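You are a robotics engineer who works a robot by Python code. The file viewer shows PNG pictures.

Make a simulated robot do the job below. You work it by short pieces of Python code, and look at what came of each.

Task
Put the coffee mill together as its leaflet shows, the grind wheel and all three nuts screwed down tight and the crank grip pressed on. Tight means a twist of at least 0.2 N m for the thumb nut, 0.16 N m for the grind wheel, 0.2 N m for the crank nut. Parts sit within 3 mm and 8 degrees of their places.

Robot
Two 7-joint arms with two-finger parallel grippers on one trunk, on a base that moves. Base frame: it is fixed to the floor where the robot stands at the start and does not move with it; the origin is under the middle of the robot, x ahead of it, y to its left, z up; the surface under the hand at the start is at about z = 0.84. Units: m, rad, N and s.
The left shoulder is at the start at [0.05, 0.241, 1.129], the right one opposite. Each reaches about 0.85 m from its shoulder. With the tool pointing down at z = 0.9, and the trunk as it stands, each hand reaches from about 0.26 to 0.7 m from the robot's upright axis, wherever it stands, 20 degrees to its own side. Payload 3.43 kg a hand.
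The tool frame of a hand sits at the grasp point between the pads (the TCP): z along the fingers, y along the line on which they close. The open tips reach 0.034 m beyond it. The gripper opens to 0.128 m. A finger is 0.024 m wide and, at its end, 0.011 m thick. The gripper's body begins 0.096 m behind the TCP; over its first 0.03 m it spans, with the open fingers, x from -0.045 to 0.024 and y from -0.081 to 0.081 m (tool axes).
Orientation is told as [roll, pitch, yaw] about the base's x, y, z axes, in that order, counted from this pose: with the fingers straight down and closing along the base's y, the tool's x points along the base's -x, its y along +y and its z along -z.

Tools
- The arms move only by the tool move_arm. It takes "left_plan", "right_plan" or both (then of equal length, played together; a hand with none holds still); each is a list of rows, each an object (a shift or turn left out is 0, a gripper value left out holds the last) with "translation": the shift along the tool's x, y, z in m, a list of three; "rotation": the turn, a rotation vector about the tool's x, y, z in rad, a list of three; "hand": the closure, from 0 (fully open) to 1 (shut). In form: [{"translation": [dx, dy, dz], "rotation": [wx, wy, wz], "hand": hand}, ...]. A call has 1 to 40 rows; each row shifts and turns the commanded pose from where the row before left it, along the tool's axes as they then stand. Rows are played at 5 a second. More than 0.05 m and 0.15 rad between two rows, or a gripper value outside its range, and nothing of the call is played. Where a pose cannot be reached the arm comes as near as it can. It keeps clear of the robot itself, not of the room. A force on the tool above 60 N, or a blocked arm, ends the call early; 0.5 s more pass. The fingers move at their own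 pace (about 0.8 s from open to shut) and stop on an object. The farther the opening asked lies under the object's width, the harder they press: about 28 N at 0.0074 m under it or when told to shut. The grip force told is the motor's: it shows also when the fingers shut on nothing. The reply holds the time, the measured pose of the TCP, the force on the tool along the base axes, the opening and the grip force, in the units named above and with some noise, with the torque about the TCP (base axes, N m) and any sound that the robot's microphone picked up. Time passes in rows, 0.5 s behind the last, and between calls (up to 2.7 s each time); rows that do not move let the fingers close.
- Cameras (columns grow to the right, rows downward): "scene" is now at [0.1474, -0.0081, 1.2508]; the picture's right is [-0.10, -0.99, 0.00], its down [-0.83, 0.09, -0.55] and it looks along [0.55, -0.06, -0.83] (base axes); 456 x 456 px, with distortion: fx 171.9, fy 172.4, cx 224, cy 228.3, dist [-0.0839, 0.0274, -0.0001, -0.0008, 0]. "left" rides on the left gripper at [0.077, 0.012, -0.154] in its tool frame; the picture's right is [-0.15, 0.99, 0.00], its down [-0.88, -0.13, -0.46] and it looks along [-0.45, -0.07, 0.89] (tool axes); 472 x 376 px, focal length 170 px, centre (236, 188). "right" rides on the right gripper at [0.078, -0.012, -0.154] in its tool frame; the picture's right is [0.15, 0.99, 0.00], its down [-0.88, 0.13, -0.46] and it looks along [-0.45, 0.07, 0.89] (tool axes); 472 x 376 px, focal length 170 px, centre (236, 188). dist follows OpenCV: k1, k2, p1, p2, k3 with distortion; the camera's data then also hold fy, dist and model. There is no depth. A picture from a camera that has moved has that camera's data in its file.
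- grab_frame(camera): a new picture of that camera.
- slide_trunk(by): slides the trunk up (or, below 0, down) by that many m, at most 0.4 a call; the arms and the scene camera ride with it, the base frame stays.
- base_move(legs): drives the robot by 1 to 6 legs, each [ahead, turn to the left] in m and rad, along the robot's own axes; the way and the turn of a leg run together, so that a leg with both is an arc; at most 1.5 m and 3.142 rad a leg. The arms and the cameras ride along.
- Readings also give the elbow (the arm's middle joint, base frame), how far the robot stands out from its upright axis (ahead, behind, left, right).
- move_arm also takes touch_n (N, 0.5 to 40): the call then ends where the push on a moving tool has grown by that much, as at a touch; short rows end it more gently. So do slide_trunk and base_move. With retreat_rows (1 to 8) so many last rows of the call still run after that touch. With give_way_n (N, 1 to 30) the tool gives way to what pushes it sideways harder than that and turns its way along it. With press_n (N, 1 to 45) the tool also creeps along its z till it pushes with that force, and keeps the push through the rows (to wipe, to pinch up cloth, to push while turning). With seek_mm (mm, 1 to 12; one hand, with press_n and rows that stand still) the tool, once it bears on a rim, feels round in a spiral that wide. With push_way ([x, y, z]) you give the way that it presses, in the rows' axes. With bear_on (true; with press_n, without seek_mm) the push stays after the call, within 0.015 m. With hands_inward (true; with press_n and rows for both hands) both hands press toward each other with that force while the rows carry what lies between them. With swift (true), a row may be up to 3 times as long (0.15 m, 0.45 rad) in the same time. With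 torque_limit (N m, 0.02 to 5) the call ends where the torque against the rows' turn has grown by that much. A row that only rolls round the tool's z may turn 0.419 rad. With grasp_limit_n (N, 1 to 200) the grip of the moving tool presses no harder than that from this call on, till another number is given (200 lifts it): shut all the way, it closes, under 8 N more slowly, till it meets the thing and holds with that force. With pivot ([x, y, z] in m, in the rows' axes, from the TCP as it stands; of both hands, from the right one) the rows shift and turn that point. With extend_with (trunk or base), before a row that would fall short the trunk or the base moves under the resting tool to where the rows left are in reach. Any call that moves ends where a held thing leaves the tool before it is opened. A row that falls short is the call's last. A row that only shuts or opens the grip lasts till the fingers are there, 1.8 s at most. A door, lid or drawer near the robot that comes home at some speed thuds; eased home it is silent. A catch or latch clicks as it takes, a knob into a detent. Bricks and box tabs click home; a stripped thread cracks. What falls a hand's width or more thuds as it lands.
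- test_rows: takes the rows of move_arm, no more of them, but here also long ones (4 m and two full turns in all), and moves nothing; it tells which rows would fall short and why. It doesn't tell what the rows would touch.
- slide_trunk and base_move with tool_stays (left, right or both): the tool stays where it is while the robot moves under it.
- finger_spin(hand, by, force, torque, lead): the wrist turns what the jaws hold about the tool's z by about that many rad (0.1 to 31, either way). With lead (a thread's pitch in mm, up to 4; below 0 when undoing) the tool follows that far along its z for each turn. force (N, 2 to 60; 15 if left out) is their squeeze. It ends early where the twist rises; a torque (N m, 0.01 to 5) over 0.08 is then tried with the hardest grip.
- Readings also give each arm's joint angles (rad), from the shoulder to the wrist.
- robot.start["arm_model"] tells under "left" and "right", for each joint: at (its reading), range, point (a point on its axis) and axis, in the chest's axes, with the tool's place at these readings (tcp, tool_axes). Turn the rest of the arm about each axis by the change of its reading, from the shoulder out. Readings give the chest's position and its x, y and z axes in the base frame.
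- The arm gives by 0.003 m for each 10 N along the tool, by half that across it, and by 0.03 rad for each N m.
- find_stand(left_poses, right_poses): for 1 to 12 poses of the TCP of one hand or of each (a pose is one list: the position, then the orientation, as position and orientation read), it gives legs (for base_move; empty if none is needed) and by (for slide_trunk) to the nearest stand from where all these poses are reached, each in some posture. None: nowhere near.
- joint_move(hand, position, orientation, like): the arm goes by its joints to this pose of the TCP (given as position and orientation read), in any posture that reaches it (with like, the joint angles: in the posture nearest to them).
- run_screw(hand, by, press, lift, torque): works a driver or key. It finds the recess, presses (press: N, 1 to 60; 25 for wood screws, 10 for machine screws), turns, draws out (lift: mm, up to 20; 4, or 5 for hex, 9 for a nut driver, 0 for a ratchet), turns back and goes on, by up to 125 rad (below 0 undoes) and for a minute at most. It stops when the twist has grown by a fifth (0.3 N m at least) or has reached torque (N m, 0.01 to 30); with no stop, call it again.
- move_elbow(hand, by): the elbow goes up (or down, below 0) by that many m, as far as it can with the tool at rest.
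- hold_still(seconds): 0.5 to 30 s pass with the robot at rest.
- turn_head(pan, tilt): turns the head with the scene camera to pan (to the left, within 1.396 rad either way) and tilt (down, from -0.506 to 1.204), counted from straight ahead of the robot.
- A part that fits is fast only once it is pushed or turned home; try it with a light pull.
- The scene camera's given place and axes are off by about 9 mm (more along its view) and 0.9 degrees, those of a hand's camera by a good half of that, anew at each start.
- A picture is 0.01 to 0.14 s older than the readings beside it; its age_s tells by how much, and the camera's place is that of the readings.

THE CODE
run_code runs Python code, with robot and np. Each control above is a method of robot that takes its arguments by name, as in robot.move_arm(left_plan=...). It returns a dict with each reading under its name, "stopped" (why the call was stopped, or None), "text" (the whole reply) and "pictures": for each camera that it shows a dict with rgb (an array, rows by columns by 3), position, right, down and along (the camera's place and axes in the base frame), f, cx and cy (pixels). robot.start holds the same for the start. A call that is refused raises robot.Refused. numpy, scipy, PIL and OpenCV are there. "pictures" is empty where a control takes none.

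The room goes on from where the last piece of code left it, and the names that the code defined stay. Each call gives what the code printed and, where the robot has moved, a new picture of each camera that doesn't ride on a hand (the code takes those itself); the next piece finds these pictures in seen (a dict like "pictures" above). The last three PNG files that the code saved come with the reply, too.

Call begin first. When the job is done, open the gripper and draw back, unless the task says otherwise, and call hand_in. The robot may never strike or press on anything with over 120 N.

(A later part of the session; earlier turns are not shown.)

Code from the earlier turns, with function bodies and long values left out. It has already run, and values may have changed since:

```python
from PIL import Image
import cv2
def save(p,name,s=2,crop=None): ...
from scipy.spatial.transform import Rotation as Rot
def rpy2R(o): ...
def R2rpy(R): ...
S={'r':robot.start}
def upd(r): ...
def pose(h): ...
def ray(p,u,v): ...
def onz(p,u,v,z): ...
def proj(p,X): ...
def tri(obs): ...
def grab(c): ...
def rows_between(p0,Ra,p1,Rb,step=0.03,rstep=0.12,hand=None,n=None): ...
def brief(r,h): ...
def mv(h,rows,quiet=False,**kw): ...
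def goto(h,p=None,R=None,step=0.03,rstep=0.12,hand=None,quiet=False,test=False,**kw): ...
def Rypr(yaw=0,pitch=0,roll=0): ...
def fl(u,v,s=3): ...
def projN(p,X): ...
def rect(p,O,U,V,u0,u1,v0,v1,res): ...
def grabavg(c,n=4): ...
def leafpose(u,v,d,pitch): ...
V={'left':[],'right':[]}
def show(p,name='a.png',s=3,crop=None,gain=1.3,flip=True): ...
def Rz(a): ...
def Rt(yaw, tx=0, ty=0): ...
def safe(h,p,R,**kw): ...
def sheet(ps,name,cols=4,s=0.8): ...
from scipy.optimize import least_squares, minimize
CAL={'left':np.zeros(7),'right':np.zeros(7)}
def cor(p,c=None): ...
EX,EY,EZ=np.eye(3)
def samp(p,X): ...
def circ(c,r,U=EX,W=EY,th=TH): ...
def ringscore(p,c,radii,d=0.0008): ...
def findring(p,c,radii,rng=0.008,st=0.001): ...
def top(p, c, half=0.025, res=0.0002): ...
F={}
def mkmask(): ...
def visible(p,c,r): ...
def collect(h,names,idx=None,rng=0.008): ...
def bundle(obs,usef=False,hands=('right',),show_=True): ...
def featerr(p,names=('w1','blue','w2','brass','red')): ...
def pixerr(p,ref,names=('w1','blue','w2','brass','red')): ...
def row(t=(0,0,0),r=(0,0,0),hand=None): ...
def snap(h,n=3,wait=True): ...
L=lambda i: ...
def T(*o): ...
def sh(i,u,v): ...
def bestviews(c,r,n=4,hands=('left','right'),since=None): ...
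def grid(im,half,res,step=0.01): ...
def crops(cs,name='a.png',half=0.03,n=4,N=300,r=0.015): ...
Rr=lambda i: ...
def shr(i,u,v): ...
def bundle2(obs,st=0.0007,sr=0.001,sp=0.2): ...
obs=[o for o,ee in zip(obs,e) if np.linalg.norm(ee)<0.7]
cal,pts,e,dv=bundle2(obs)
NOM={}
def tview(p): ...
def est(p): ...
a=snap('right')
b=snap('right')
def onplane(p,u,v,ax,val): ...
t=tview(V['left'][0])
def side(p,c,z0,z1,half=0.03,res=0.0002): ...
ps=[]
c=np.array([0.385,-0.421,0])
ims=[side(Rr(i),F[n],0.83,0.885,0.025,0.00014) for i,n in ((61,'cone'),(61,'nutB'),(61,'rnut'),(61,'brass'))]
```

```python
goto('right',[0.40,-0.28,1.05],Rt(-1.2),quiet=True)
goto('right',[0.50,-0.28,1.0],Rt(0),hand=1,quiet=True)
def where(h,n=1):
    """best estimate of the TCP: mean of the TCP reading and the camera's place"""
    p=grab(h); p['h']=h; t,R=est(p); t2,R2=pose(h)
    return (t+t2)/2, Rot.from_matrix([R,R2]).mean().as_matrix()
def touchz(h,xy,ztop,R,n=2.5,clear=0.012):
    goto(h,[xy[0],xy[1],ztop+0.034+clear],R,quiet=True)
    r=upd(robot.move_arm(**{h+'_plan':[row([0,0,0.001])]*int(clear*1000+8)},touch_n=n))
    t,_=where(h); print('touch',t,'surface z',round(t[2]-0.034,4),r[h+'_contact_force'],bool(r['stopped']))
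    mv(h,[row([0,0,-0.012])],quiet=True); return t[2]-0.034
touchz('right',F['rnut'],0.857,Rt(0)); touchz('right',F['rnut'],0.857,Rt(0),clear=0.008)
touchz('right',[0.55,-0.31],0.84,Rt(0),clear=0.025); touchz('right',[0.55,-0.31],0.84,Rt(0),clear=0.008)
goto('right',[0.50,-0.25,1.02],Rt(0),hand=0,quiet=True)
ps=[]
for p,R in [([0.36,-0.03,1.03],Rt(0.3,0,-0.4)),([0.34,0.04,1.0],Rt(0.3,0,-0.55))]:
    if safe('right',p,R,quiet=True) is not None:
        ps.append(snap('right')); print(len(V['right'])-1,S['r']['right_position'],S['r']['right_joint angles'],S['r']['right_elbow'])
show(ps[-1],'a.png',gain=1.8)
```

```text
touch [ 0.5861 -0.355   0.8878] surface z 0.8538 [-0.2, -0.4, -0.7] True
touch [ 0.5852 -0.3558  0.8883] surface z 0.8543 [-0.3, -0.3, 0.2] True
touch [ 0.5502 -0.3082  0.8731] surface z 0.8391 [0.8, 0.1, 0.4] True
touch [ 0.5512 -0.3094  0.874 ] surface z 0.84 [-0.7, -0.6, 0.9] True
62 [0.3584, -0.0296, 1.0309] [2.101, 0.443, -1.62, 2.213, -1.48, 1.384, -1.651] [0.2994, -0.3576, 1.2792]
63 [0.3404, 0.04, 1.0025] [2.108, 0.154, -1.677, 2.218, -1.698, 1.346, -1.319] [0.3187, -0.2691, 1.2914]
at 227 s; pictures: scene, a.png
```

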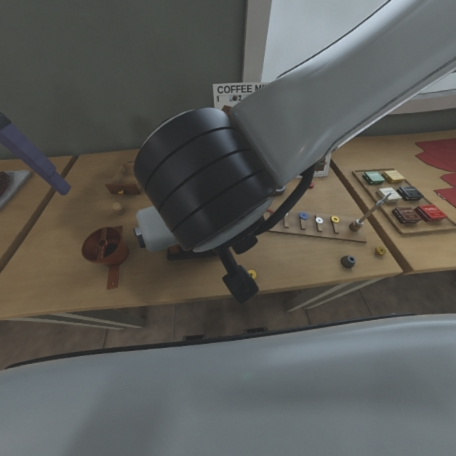

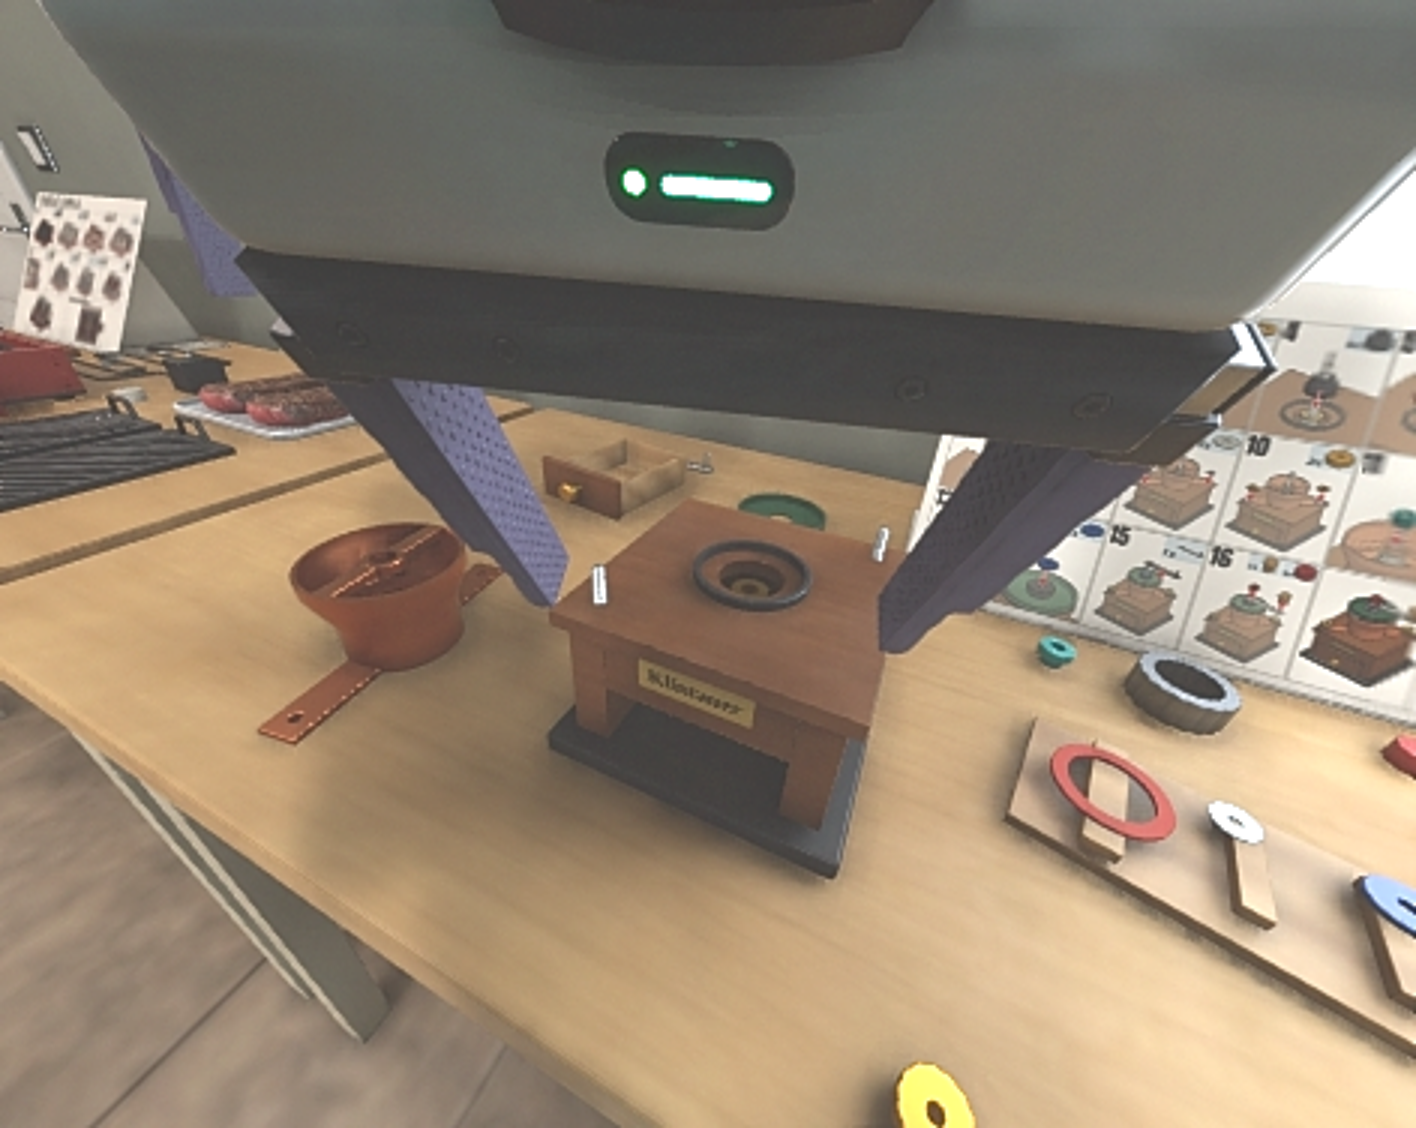

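```python
import inspect
def bundle3(obs,fix,st=0.0007,sr=0.0012,sp=0.15):
    names=sorted({o[2] for o in obs}); views=sorted({o[:2] for o in obs}); hands=('right','left')
    nn=len(names); o0=12+3*nn
    vi={v:k for k,v in enumerate(views)}; ni={n:k for k,n in enumerate(names)}
    base={}
    for v in views:
        p=V[v[0]][v[1]]; M=np.array([p['right'],p['down'],p['along']],float).T; U,_,Vt=np.linalg.svd(M)
        t,_=est(p); base[v]=(np.array(p['position'])+(p['tcp']-t)/2,U@Vt)
    C0=np.array([base[v][0] for v in views]); M0=np.array([base[v][1] for v in views]); hi=np.array([hands.index(v[0]) for v in views])
    ov=np.array([vi[o[:2]] for o in obs]); on=np.array([ni[o[2]] for o in obs]); uv=np.array([o[3] for o in obs])
    def res(x):
        cal=x[:12].reshape(2,6)[hi]; pts=x[12:o0].reshape(-1,3); d=x[o0:].reshape(-1,6)
        C=C0+np.einsum('nij,nj->ni',M0,cal[:,:3])+d[:,:3]
        M=Rot.from_rotvec(d[:,3:]).as_matrix()@M0@Rot.from_rotvec(cal[:,3:]).as_matrix()
        Y=np.einsum('nji,nj->ni',M[ov],pts[on]-C[ov])
        e=(169.7*Y[:,:2]/Y[:,2:]+[236,188]-uv)/sp
        return np.r_[e.ravel(),(d/np.array([st]*3+[sr]*3)).ravel(),[(pts[ni[n],2]-z)/0.0001 for n,z in fix.items()]]
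    x0=np.r_[CAL['right'][:6],CAL['left'][:6],np.concatenate([F[n] for n in names]),np.zeros(6*len(views))]
    o=least_squares(res,x0,x_scale=0.001)
    sd=np.sqrt(np.diag(np.linalg.pinv(o.jac.T@o.jac)))
    e=res(o.x)[:2*len(obs)].reshape(-1,2)*sp; d=o.x[o0:].reshape(-1,6)
    print('chi2',2*o.cost,'rms',np.sqrt((e**2).mean()),'view sd',d.std(0)*1000)
    for k,h in enumerate(hands): print(h,o.x[6*k:6*k+6]*1000,'sd',sd[6*k:6*k+6]*1000)
    return {h:np.r_[o.x[6*k:6*k+6],0] for k,h in enumerate(hands)},{n:o.x[12+3*k:15+3*k] for k,n in enumerate(names)}
c1,p1=bundle3(obs,{},st=0.0005); print(p1['rnut'])
c2,p2=bundle3(obs,{'rnut':0.8546},st=0.0005); CAL.update(c2); F.update(p2)
for n in p2: print(n,p2[n])
for h in V: print(h,tview(V[h][0])['position'])
def W(p):
    t,_=est(p); q=dict(p); q['position']=np.array(p['position'])+(p['tcp']-t)/2; return cor(q)
def planeimg(p,O,U,Vv,u0,u1,v0,v1,res,gain=1.8):
    im=np.clip(rect(p,np.array(O,float),U,Vv,u0,u1,v0,v1,res)*gain,0,255).astype(np.uint8)
    for z in np.arange(np.ceil(v0*100)/100,v1,0.01):
        y=int(round((v1-z)/res)); cv2.line(im,(0,y),(12,y),(255,255,0),1); cv2.putText(im,'%d'%round(z*1000),(14,y+4),0,0.35,(255,255,0),1)
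    for z in np.arange(np.ceil(u0*100)/100,u1,0.01):
        x=int(round((z-u0)/res)); cv2.line(im,(x,0),(x,12),(255,255,0),1); cv2.putText(im,'%d'%round(z*1000),(x-12,24),0,0.33,(255,255,0),1)
    return im
Z3=np.zeros(3)
ims=[planeimg(W(V['right'][i]),[0.361,0,0],-EY,EZ,-0.15,0.045,0.825,0.96,0.00025,2.5) for i in (63,58)]
Image.fromarray(np.hstack(ims)).save('a.png')
ims=[planeimg(W(V['right'][i]),[0,0,0.9415],-EY,EX,-0.145,0.04,0.34,0.525,0.00025,2) for i in (42,47)]
Image.fromarray(np.hstack(ims)).save('b.png')
ims=[planeimg(W(V['left'][i]),[0,0,0.878],-EY,EX,-0.37,-0.22,0.58,0.80,0.00025,1.6) for i in (2,4,7)]
Image.fromarray(np.hstack(ims)).save('c.png')
```

```text
chi2 484.0836481219037 rms 0.10145121569083614 view sd [0.3809 0.4426 0.3483 0.9323 0.8571 0.7092]
right [ 3.0915  0.2486 -5.9611 -7.1674  2.769   7.3984] sd [0.1398 0.285  0.4973 0.4267 0.397  0.491 ]
left [ 2.1642  0.8453 -2.9053  0.7738  0.5975  6.4432] sd [0.1569 0.33   0.4876 0.5641 0.4423 0.521 ]
[ 0.5856 -0.3568  0.8561]
chi2 489.85597024885453 rms 0.10166291719600541 view sd [0.3948 0.4515 0.352  0.9362 0.8586 0.7017]
right [ 3.0707 -0.2721 -4.9435 -7.1192  2.8125  7.4074] sd [0.1395 0.1851 0.2606 0.4262 0.3965 0.4909]
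left [ 2.1787  0.2793 -1.9174  0.8406  0.6127  6.4231] sd [0.1568 0.2311 0.2621 0.5633 0.4422 0.5209]
blue [ 0.4432 -0.273   0.8606]
brass [ 0.4186 -0.3674  0.8605]
burr [ 0.5771 -0.2257  0.8645]
bush [0.4312 0.053  0.9326]
cone [ 0.2866 -0.3477  0.865 ]
hub [0.3792 0.2903 0.9081]
lid [0.7098 0.1075 0.8425]
nutA [ 0.2817 -0.0781  0.853 ]
nutB [ 0.3051 -0.459   0.8535]
red [ 0.454  -0.1586  0.8596]
rnut [ 0.5858 -0.357   0.8546]
spring [0.5993 0.0351 0.8692]
teal [ 0.5847 -0.1499  0.8565]
w1 [ 0.4618 -0.2168  0.8584]
w2 [ 0.4215 -0.3163  0.8583]
wheel [0.5903 0.1825 0.8515]
left [ 0.0777  0.0137 -0.1563]
right [ 0.0809 -0.0081 -0.1579]
at 227 s; pictures: a.png, b.png, c.png
```

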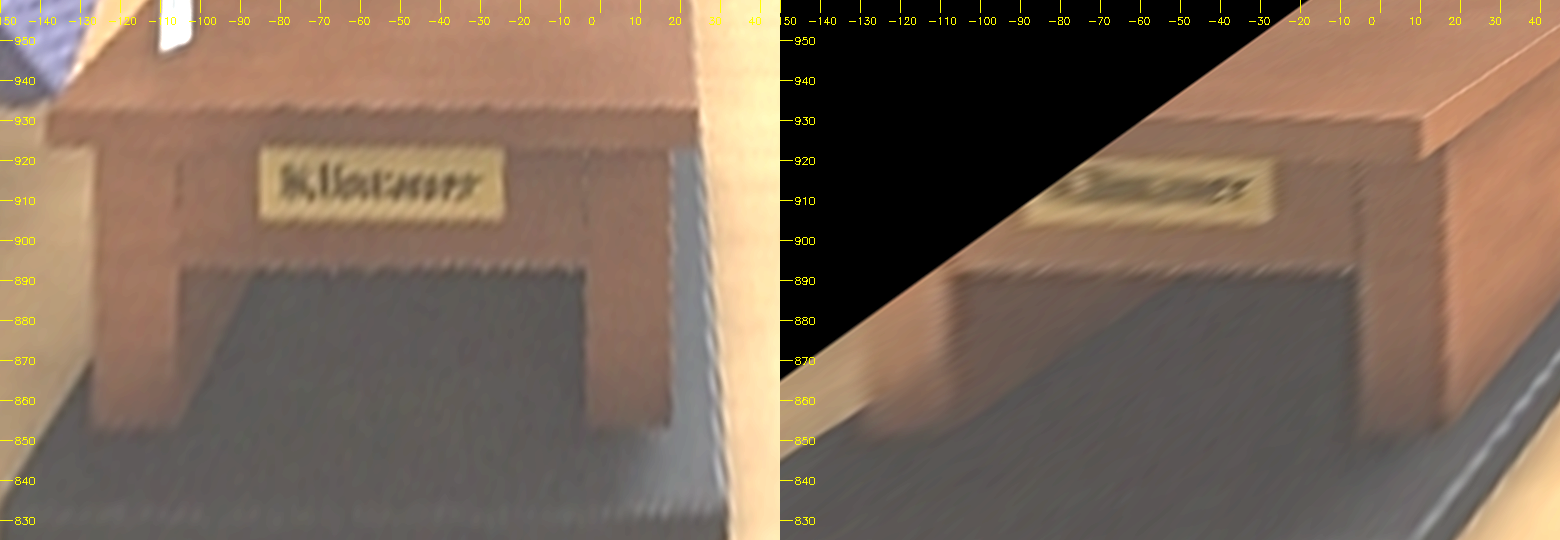

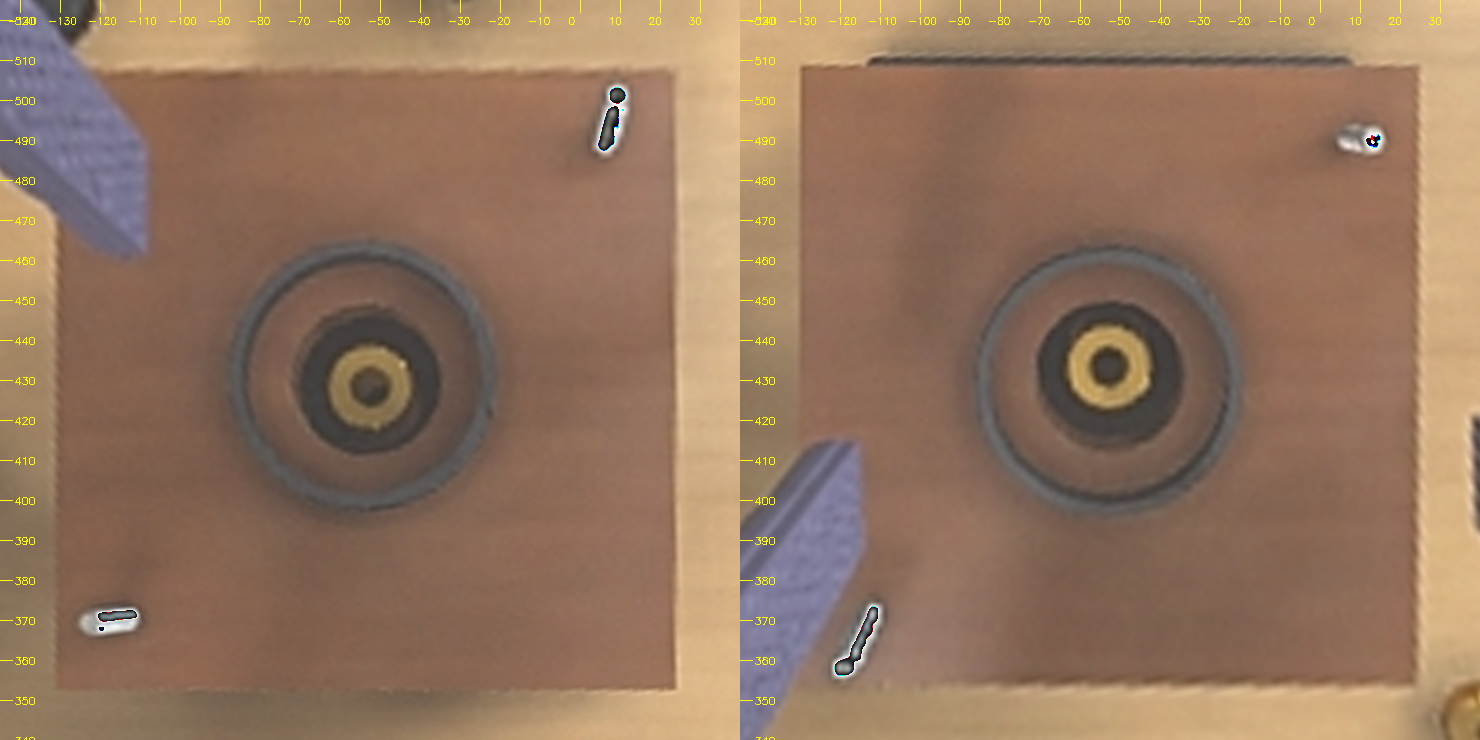

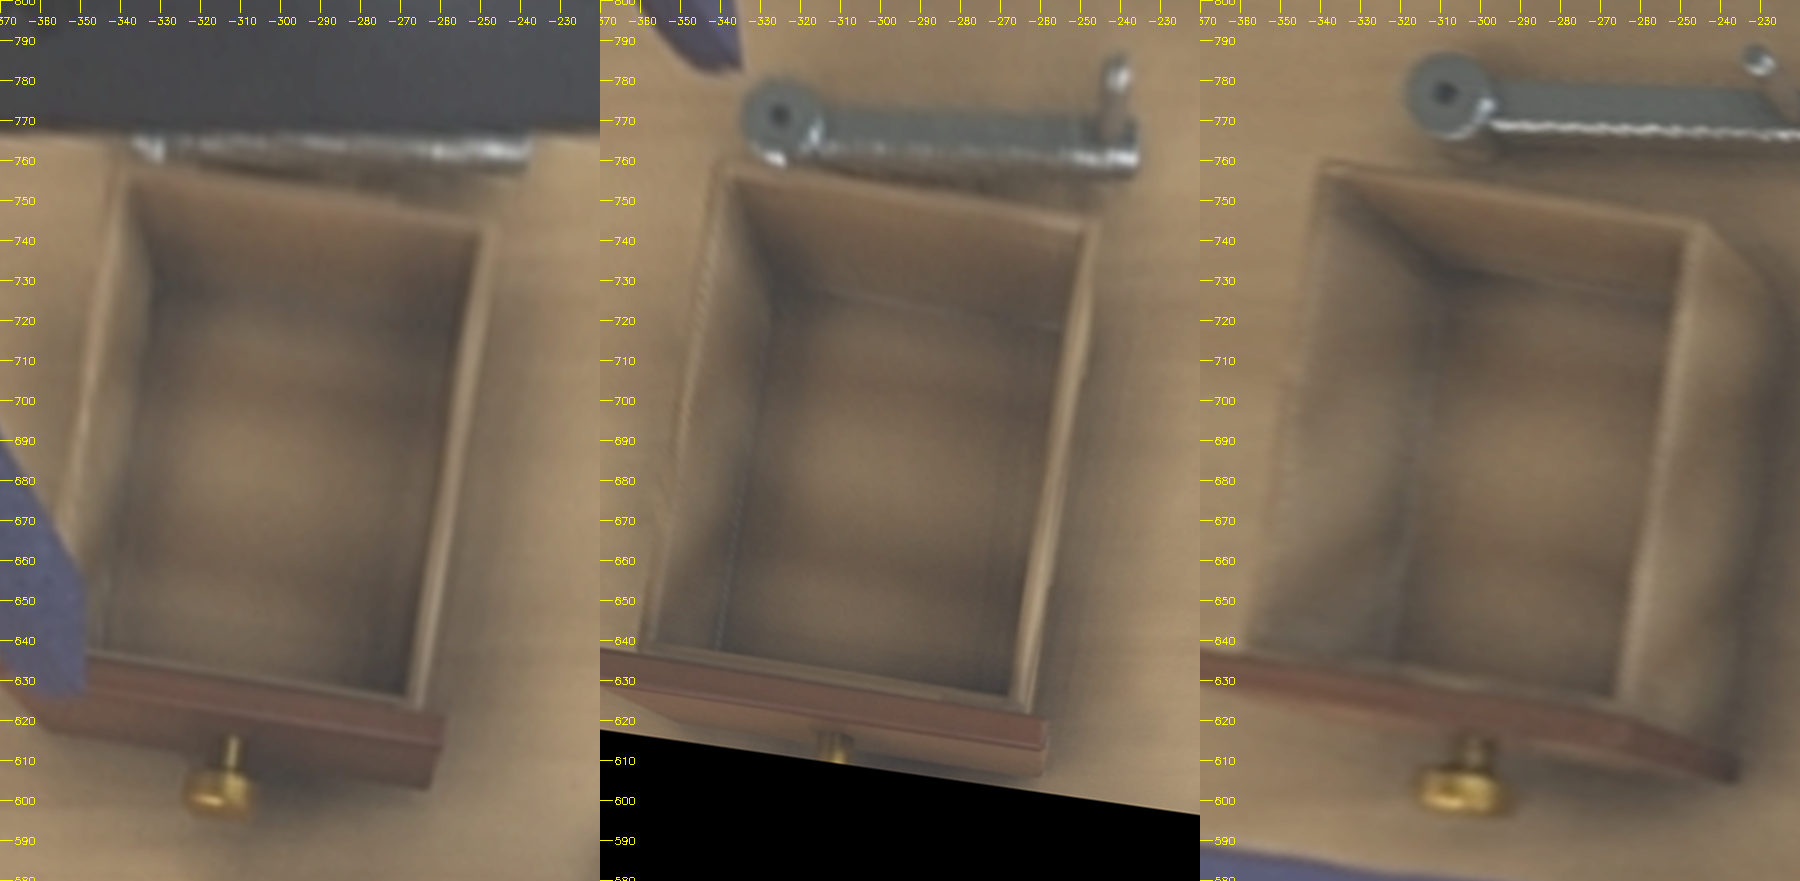

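```python
goto('right',[0.38,-0.05,1.06],Rt(0,0,-0.2),quiet=True)
goto('right',[0.42,-0.28,1.08],Rt(0),quiet=True)
yaw=np.radians(-8.6); dax=np.array([np.cos(yaw),np.sin(yaw),0]); dfront=np.array([0.629,0.312,0.84])
gp=dfront+0.024*dax
goto('left',[0.55,0.32,1.02],Rt(yaw),quiet=True)
goto('left',[gp[0],gp[1],0.95],Rt(yaw))
a=snap('left'); show(a)
def chain(h,wps):
    p0,Ra=pose(h); rows=[]
    for p,R in wps:
        rows+=rows_between(p0,Ra,np.array(p,float),R,step=0.045,rstep=0.14); p0,Ra=np.array(p,float),R
    return rows
for x0 in (0.245,0.26):
    rows=chain('left',[([0.55,0.3,1.03],Rt(0)),([x0+0.02,0.2,1.03],Rt(0)),([x0,0.053,1.0],Rt(0)),([x0,0.053,0.893],Rt(0)),([0.338,0.053,0.893],Rt(0))])
    print(len(rows),robot.test_rows(left_plan=rows)['text'])
im=planeimg(W(a),[0,0,0.878],-EY,EX,-0.39,-0.22,0.58,0.80,0.0002,1.6); Image.fromarray(im).save('b.png')
```

```text
left t 233.3 p [0.6216, 0.3125, 0.9712] o [0.0, 0.0, -0.15] F [-1.0, 0.5, 0.3] T [-0.01, 0.0, -0.02] w 0.1281 g 0.0 stop None
   > left hand out of reach, approached as far as the arm can: row 4 (row 4: joint 7 at its end (1 is at the shoulder); short by 0.015 m and 0.0 rad)
   > left joints allow a turn about the tool's z of: [0.0, -5.934]
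20 left hand would fall short: row 14, 15, 16, 17 (row 14: the arm would meet the robot's body; short by 0.034 m and 0.0 rad; another posture of the arm reaches the last pose; with extend_with the robot looks for a place from which the rows are in reach)
19 every row is in reach
at 234 s; pictures: scene, a.png, b.png
```

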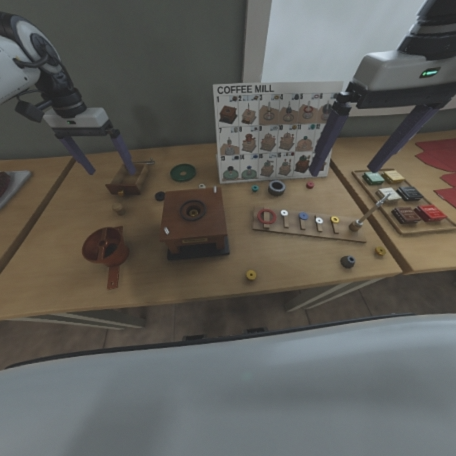

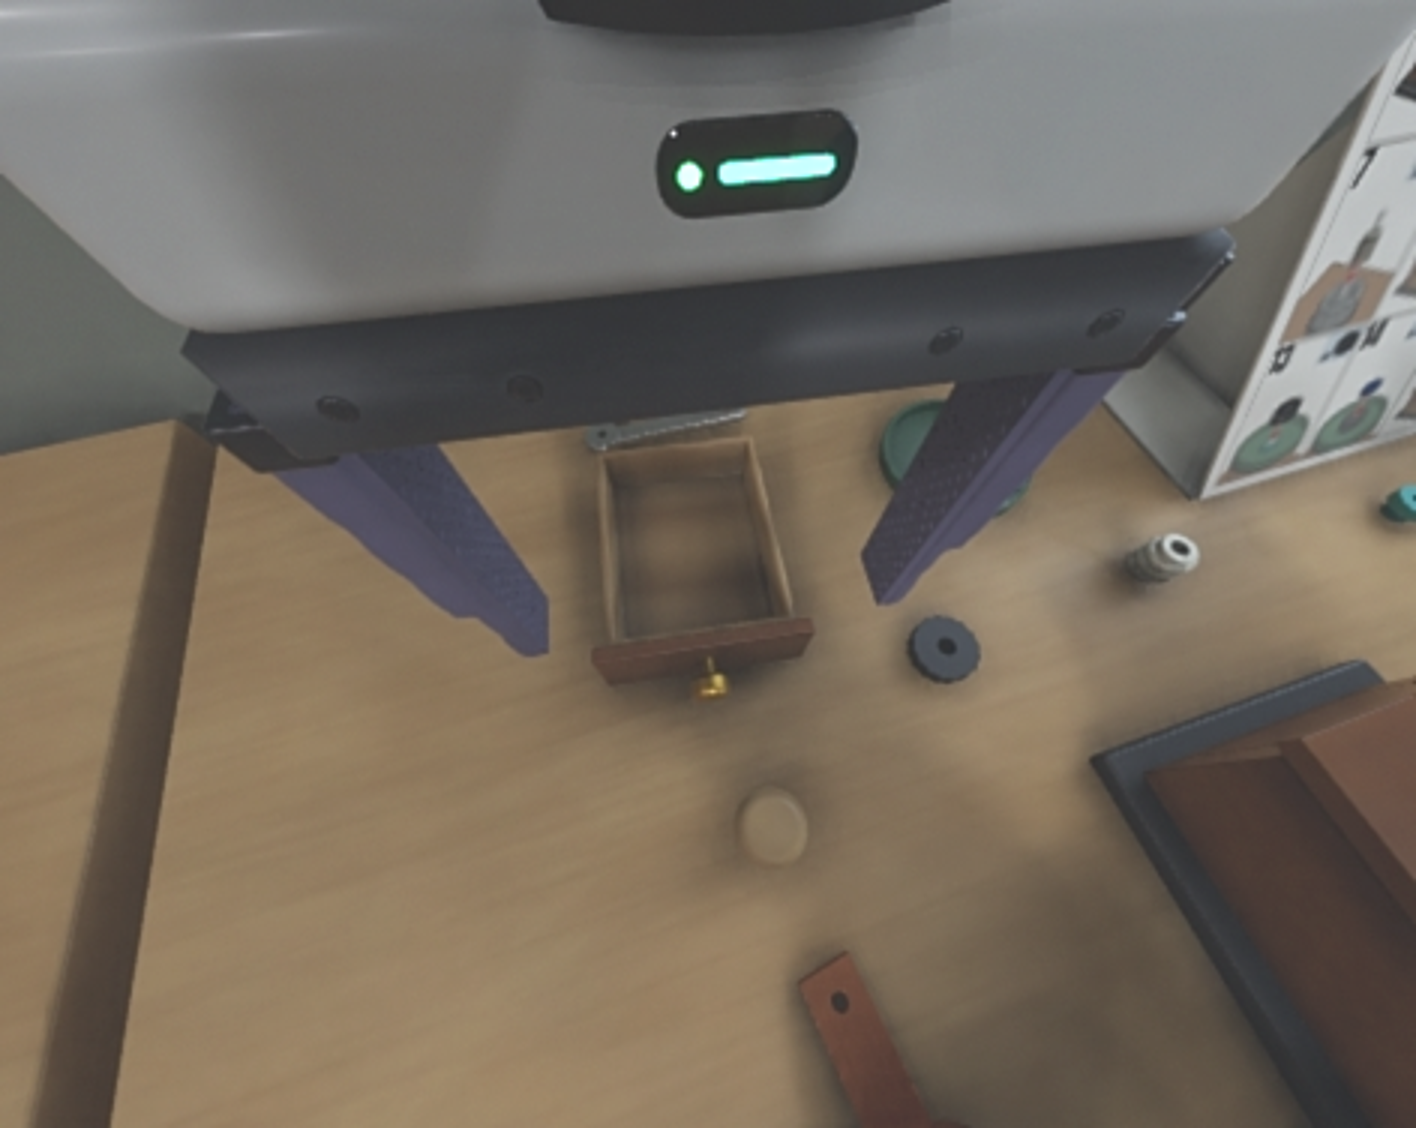

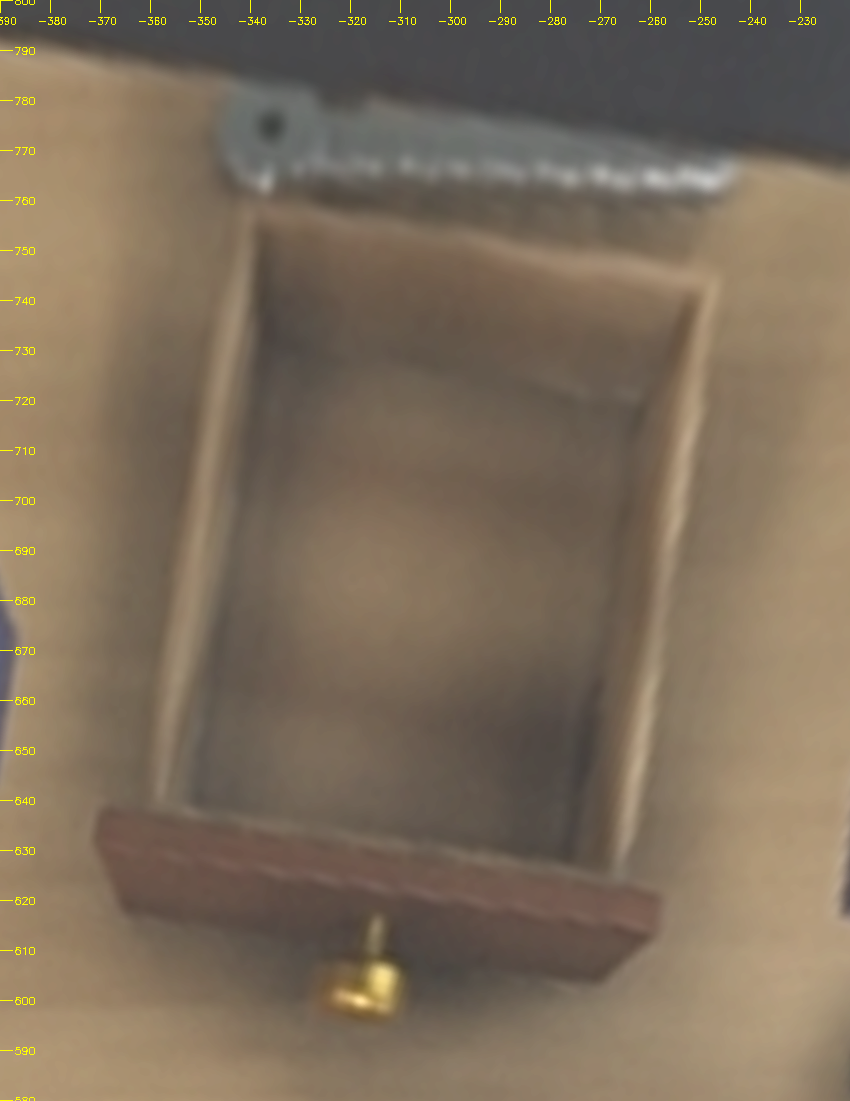

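```python
goto('left',[0.58,0.30,0.98],Rt(1.4),quiet=True)
goto('left',[0.60,0.30,0.98],Rt(np.pi+yaw),quiet=True)
r=goto('left',[gp[0],gp[1],0.945],Rt(np.pi+yaw)); print(r['left_joint angles'],r['left_elbow'])
a=snap('left')
goto('left',[gp[0],gp[1],0.882],Rt(np.pi+yaw),test=True)
for x0 in (0.235,0.245,0.26):
    rows=chain('left',[([0.55,0.3,1.03],Rt(np.pi)),([x0+0.02,0.2,1.03],Rt(np.pi)),([x0,0.053,1.0],Rt(np.pi)),([x0,0.053,0.893],Rt(np.pi)),([0.338,0.053,0.893],Rt(np.pi))])
    print(len(rows),robot.test_rows(left_plan=rows)['text'])
show(a)
im=planeimg(W(a),[0,0,0.878],-EY,EX,-0.39,-0.22,0.58,0.80,0.0002,1.6); Image.fromarray(im).save('b.png')
```

```text
left t 241.2 p [0.6529, 0.3108, 0.9465] o [-0.004, 0.004, 2.992] F [-0.3, -0.4, -0.9] T [0.01, 0.04, 0.0] w 0.1281 g 0.0 stop None
   > left joints allow a turn about the tool's z of: [2.793, -2.967]
[1.648, 0.29, -1.555, 0.358, -1.585, 1.651, -0.082] [0.3532, 0.3085, 1.1598]
every row is in reach
20 every row is in reach
20 every row is in reach
19 every row is in reach
at 242 s; pictures: scene, a.png, b.png
```

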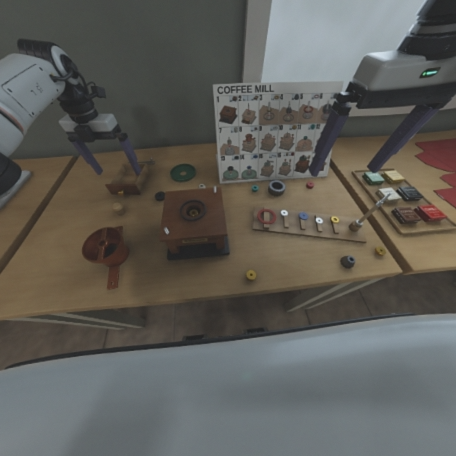

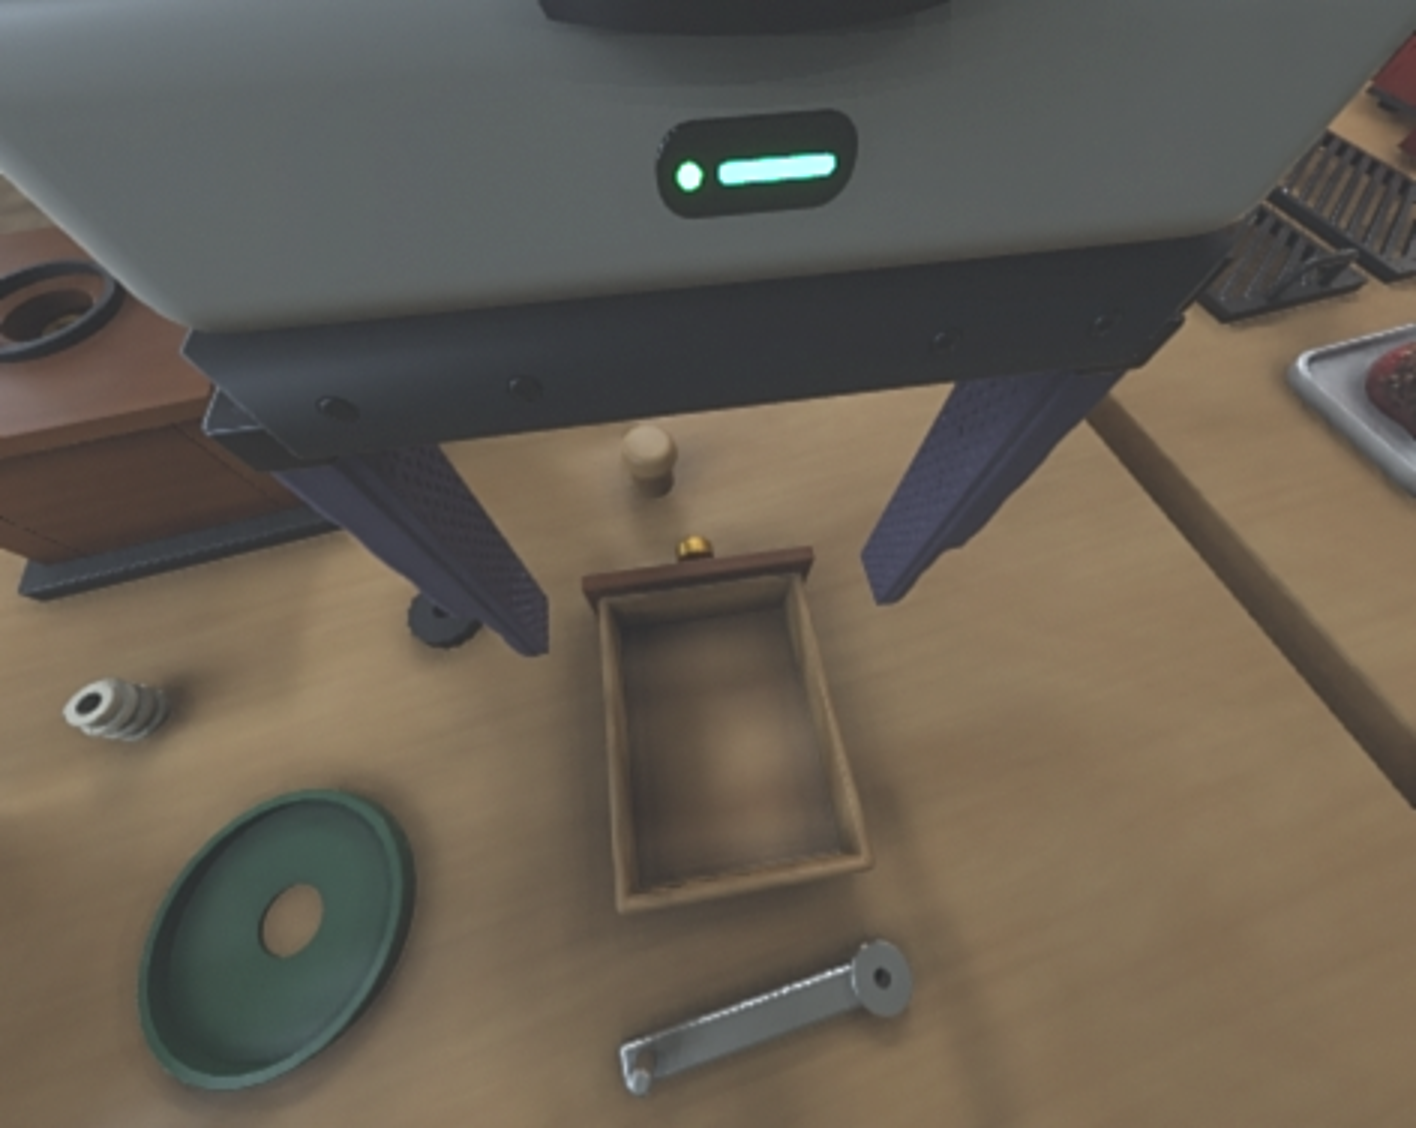

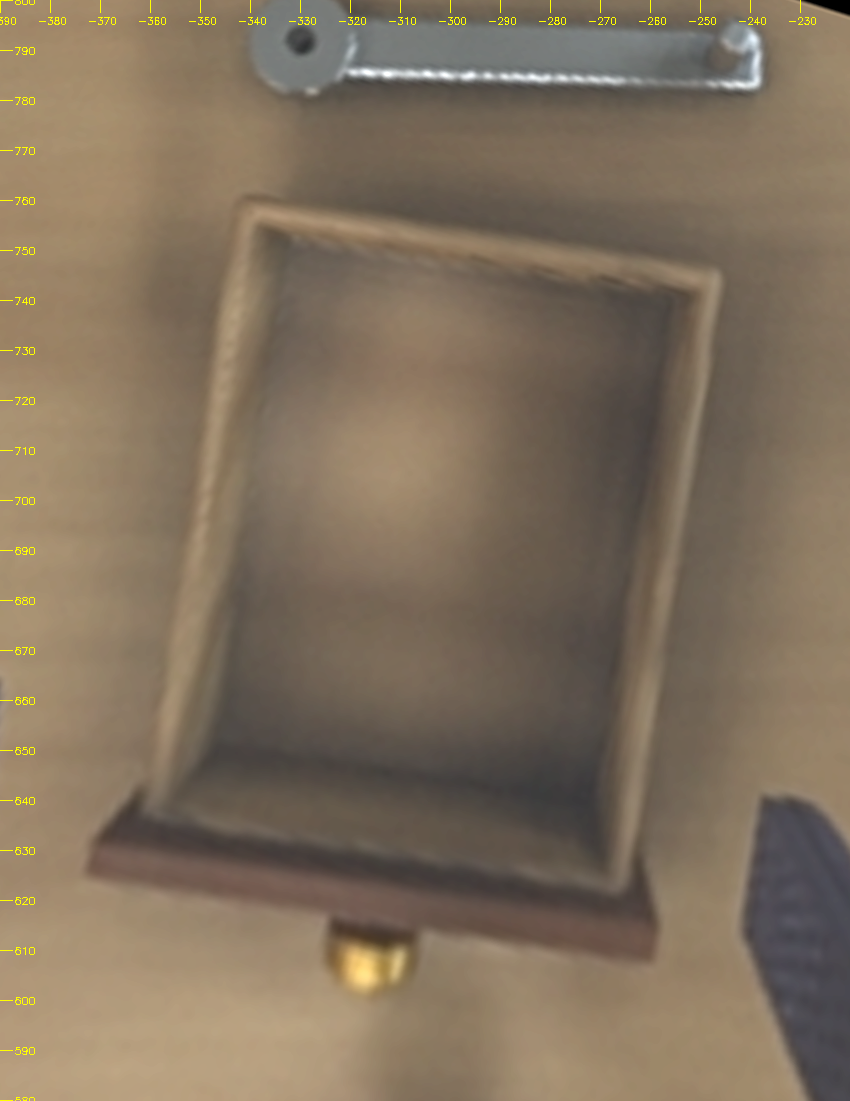

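```python
WMAX=0.128
def hv(w): return float(np.clip(1-w/WMAX,0,1))
def go(h,p=None,R=None,step=0.03,rstep=0.12,hand=None,quiet=True,**kw):
    """as goto, from the best estimate of the pose"""
    p0,Ra=where(h)
    p=p0 if p is None else np.array(p,float); R=Ra if R is None else R
    rows=rows_between(p0,Ra,p,R,step,rstep,hand)
    for i in range(0,len(rows),40):
        r=mv(h,rows[i:i+40],quiet=quiet,**kw)
        if 'out of reach' in r['text']: brief(r,h)
        if r['stopped']: break
    return r
def grip(h,w,**kw):
    return mv(h,[row(hand=hv(w))],**kw)
Rd=Rt(np.pi+np.radians(-8.7))
go('left',[0.6527,0.3094,0.92],Rd)
go('left',[0.6527,0.3094,0.883],Rd,step=0.005,touch_n=4,quiet=False)
print(where('left')[0])
a=snap('left'); show(a)
```

```text
left t 244.4 p [0.6517, 0.308, 0.883] o [0.0, 0.001, 2.985] F [0.5, -0.7, 0.2] T [0.0, 0.02, 0.01] w 0.1281 g 0.1 stop None
   > left joints allow a turn about the tool's z of: [2.793, -2.967]
[0.6516 0.3084 0.8826]
at 245 s; pictures: scene, a.png
```

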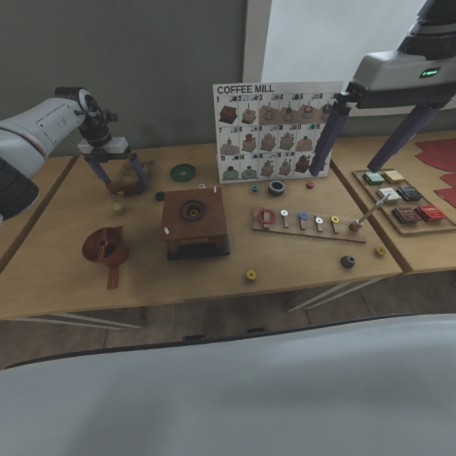

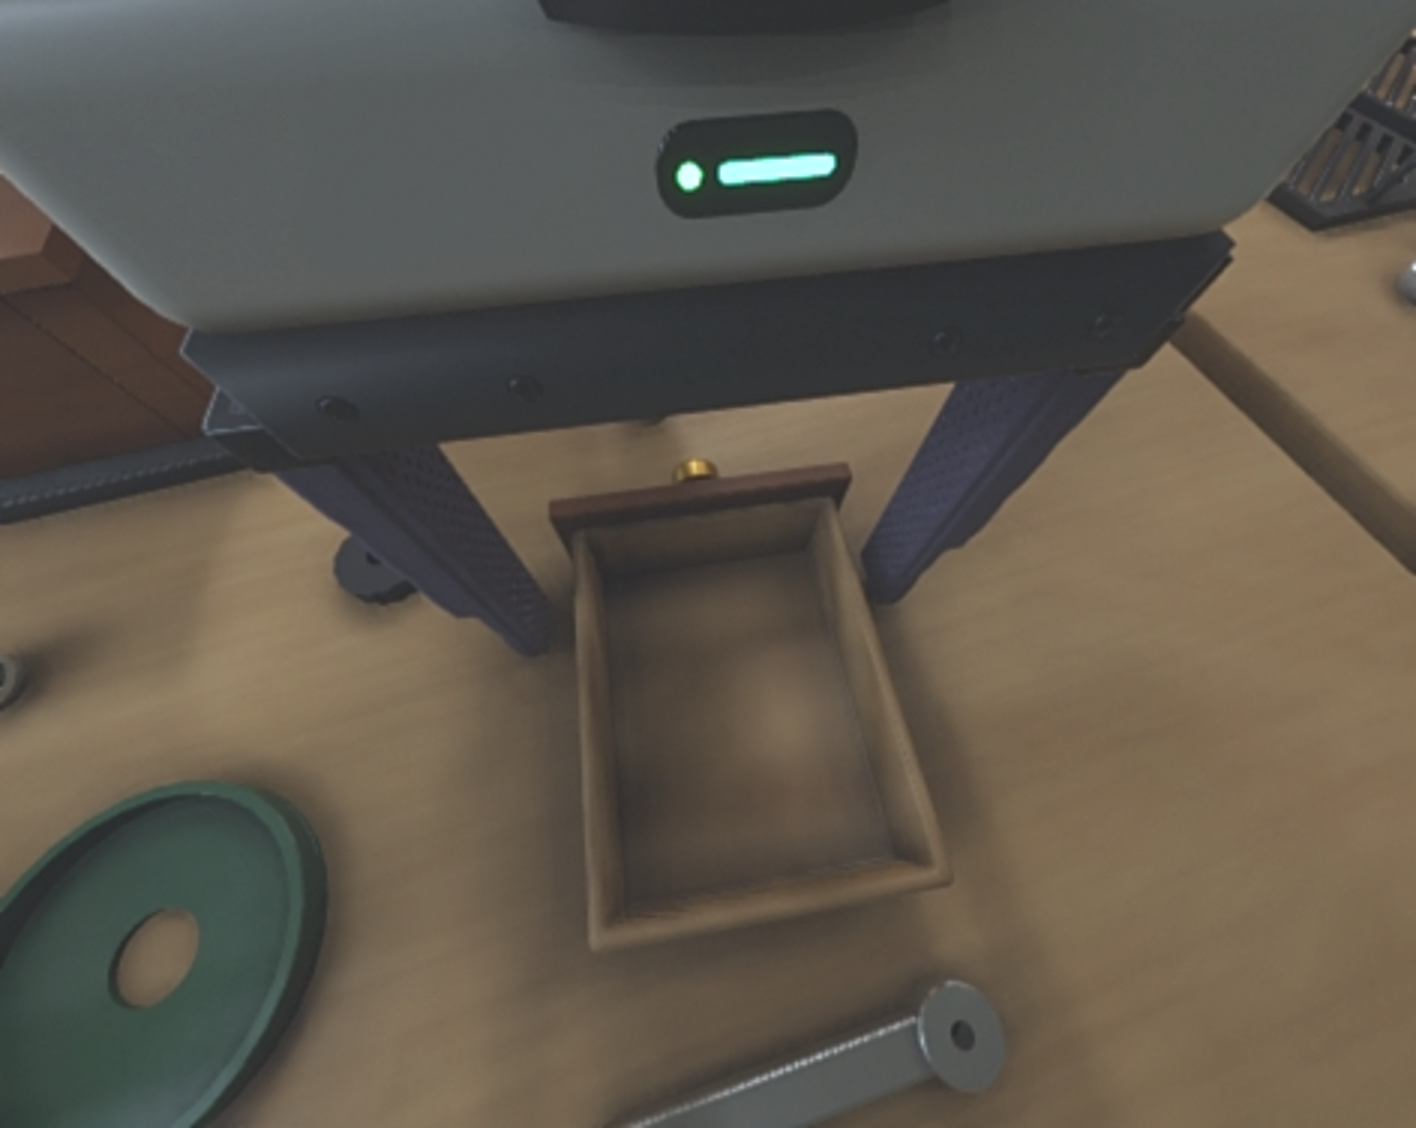

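```python
grip('left',0.106)
grip('left',0.085,grasp_limit_n=25)
a=snap('left')
mv('left',[row([0,0,-0.005])]*2+[row([0,0,-0.015])]*2)
b=snap('left')
def toolimg(p,z,half=0.05,res=0.0002,c=(0,0),gain=1.6):
    # plane z of the tool frame; picture up = -x (tool), right = -y (tool)
    return planeimg(tview(p),[0,0,z],-EY,-EX,-c[1]-half,-c[1]+half,-c[0]-half,-c[0]+half,res,gain)
Image.fromarray(np.hstack([toolimg(q,0.0046,0.085,0.00022,(0.035,0)) for q in (a,b)])).save('a.png')
```

```text
left t 245.7 p [0.6516, 0.3081, 0.8828] o [0.001, -0.004, 2.987] F [0.1, -0.3, 0.6] T [-0.02, -0.03, 0.0] w 0.1062 g 0.1 stop None
   > left joints allow a turn about the tool's z of: [2.793, -2.967]
left t 246.6 p [0.6517, 0.3084, 0.8833] o [0.001, -0.004, 2.987] F [-0.1, 0.7, 0.3] T [-0.01, -0.01, -0.02] w 0.0986 g 25.2 stop None
   > left joints allow a turn about the tool's z of: [2.793, -2.967]
left t 248.4 p [0.6519, 0.3099, 0.9244] o [0.001, -0.006, 2.988] F [-0.2, 0.6, -1.6] T [-0.01, 0.01, 0.02] w 0.0985 g 24.3 stop None
   > left joints allow a turn about the tool's z of: [2.793, -2.967]
at 249 s; pictures: scene, a.png
```

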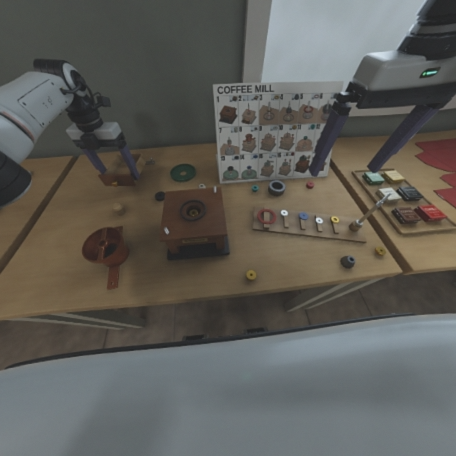

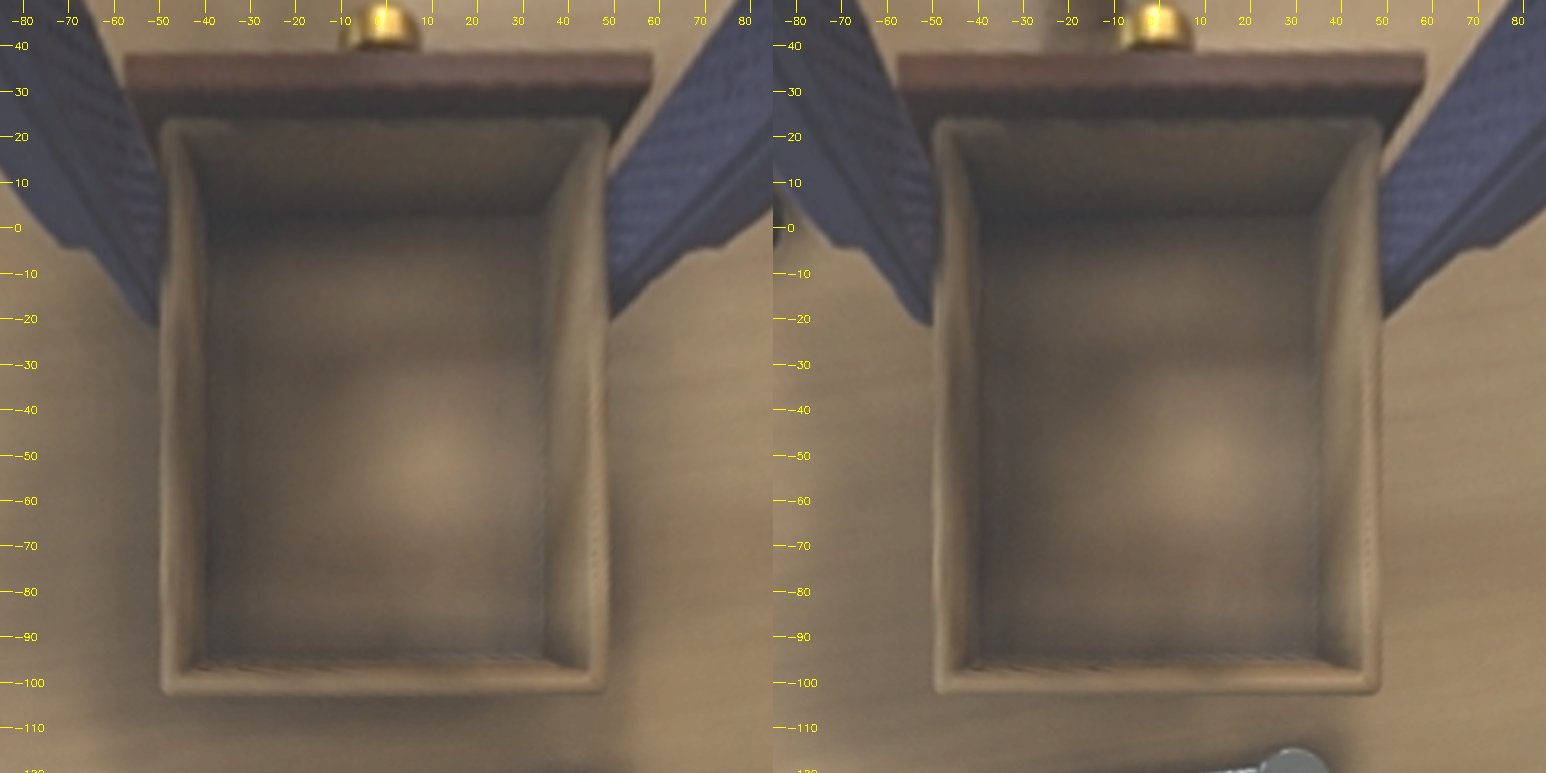

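```python
Rp=Rt(np.pi)
go('left',[0.60,0.30,1.01],Rd,step=0.02)
go('left',[0.45,0.29,1.02],Rp,step=0.02)
go('left',[0.27,0.24,1.02],Rp,step=0.02)
go('left',[0.238,0.053,1.01],Rp,step=0.02,quiet=False)
go('left',[0.238,0.053,0.93],Rp,step=0.01,quiet=False)
go('left',[0.238,0.053,0.898],Rp,step=0.005,quiet=False,touch_n=3)
a=snap('left'); show(a)
print(S['r']['left_joint angles'],S['r']['left_elbow'])
```

```text
left t 257.3 p [0.2392, 0.051, 1.01] o [0.0, -0.001, -3.139] F [-0.2, -0.2, -1.1] T [0.02, 0.05, 0.0] w 0.0985 g 25.0 stop None
   > left joints allow a turn about the tool's z of: [2.443, -1.92]
left t 259.3 p [0.239, 0.054, 0.9309] o [-0.001, -0.002, -3.142] F [0.3, 0.3, -1.4] T [-0.03, 0.03, 0.02] w 0.0985 g 24.5 stop None
   > left joints allow a turn about the tool's z of: [2.443, -1.047]
left t 261.1 p [0.2384, 0.0523, 0.8972] o [-0.001, 0.0, -3.142] F [-0.7, -0.7, -0.5] T [0.02, 0.06, -0.01] w 0.0985 g 24.5 stop None
   > left joints allow a turn about the tool's z of: [2.269, -1.047]
[1.74, 0.353, -1.696, 2.374, -1.506, 1.408, 2.005] [0.3457, 0.3311, 1.1788]
at 262 s; pictures: scene, a.png
```

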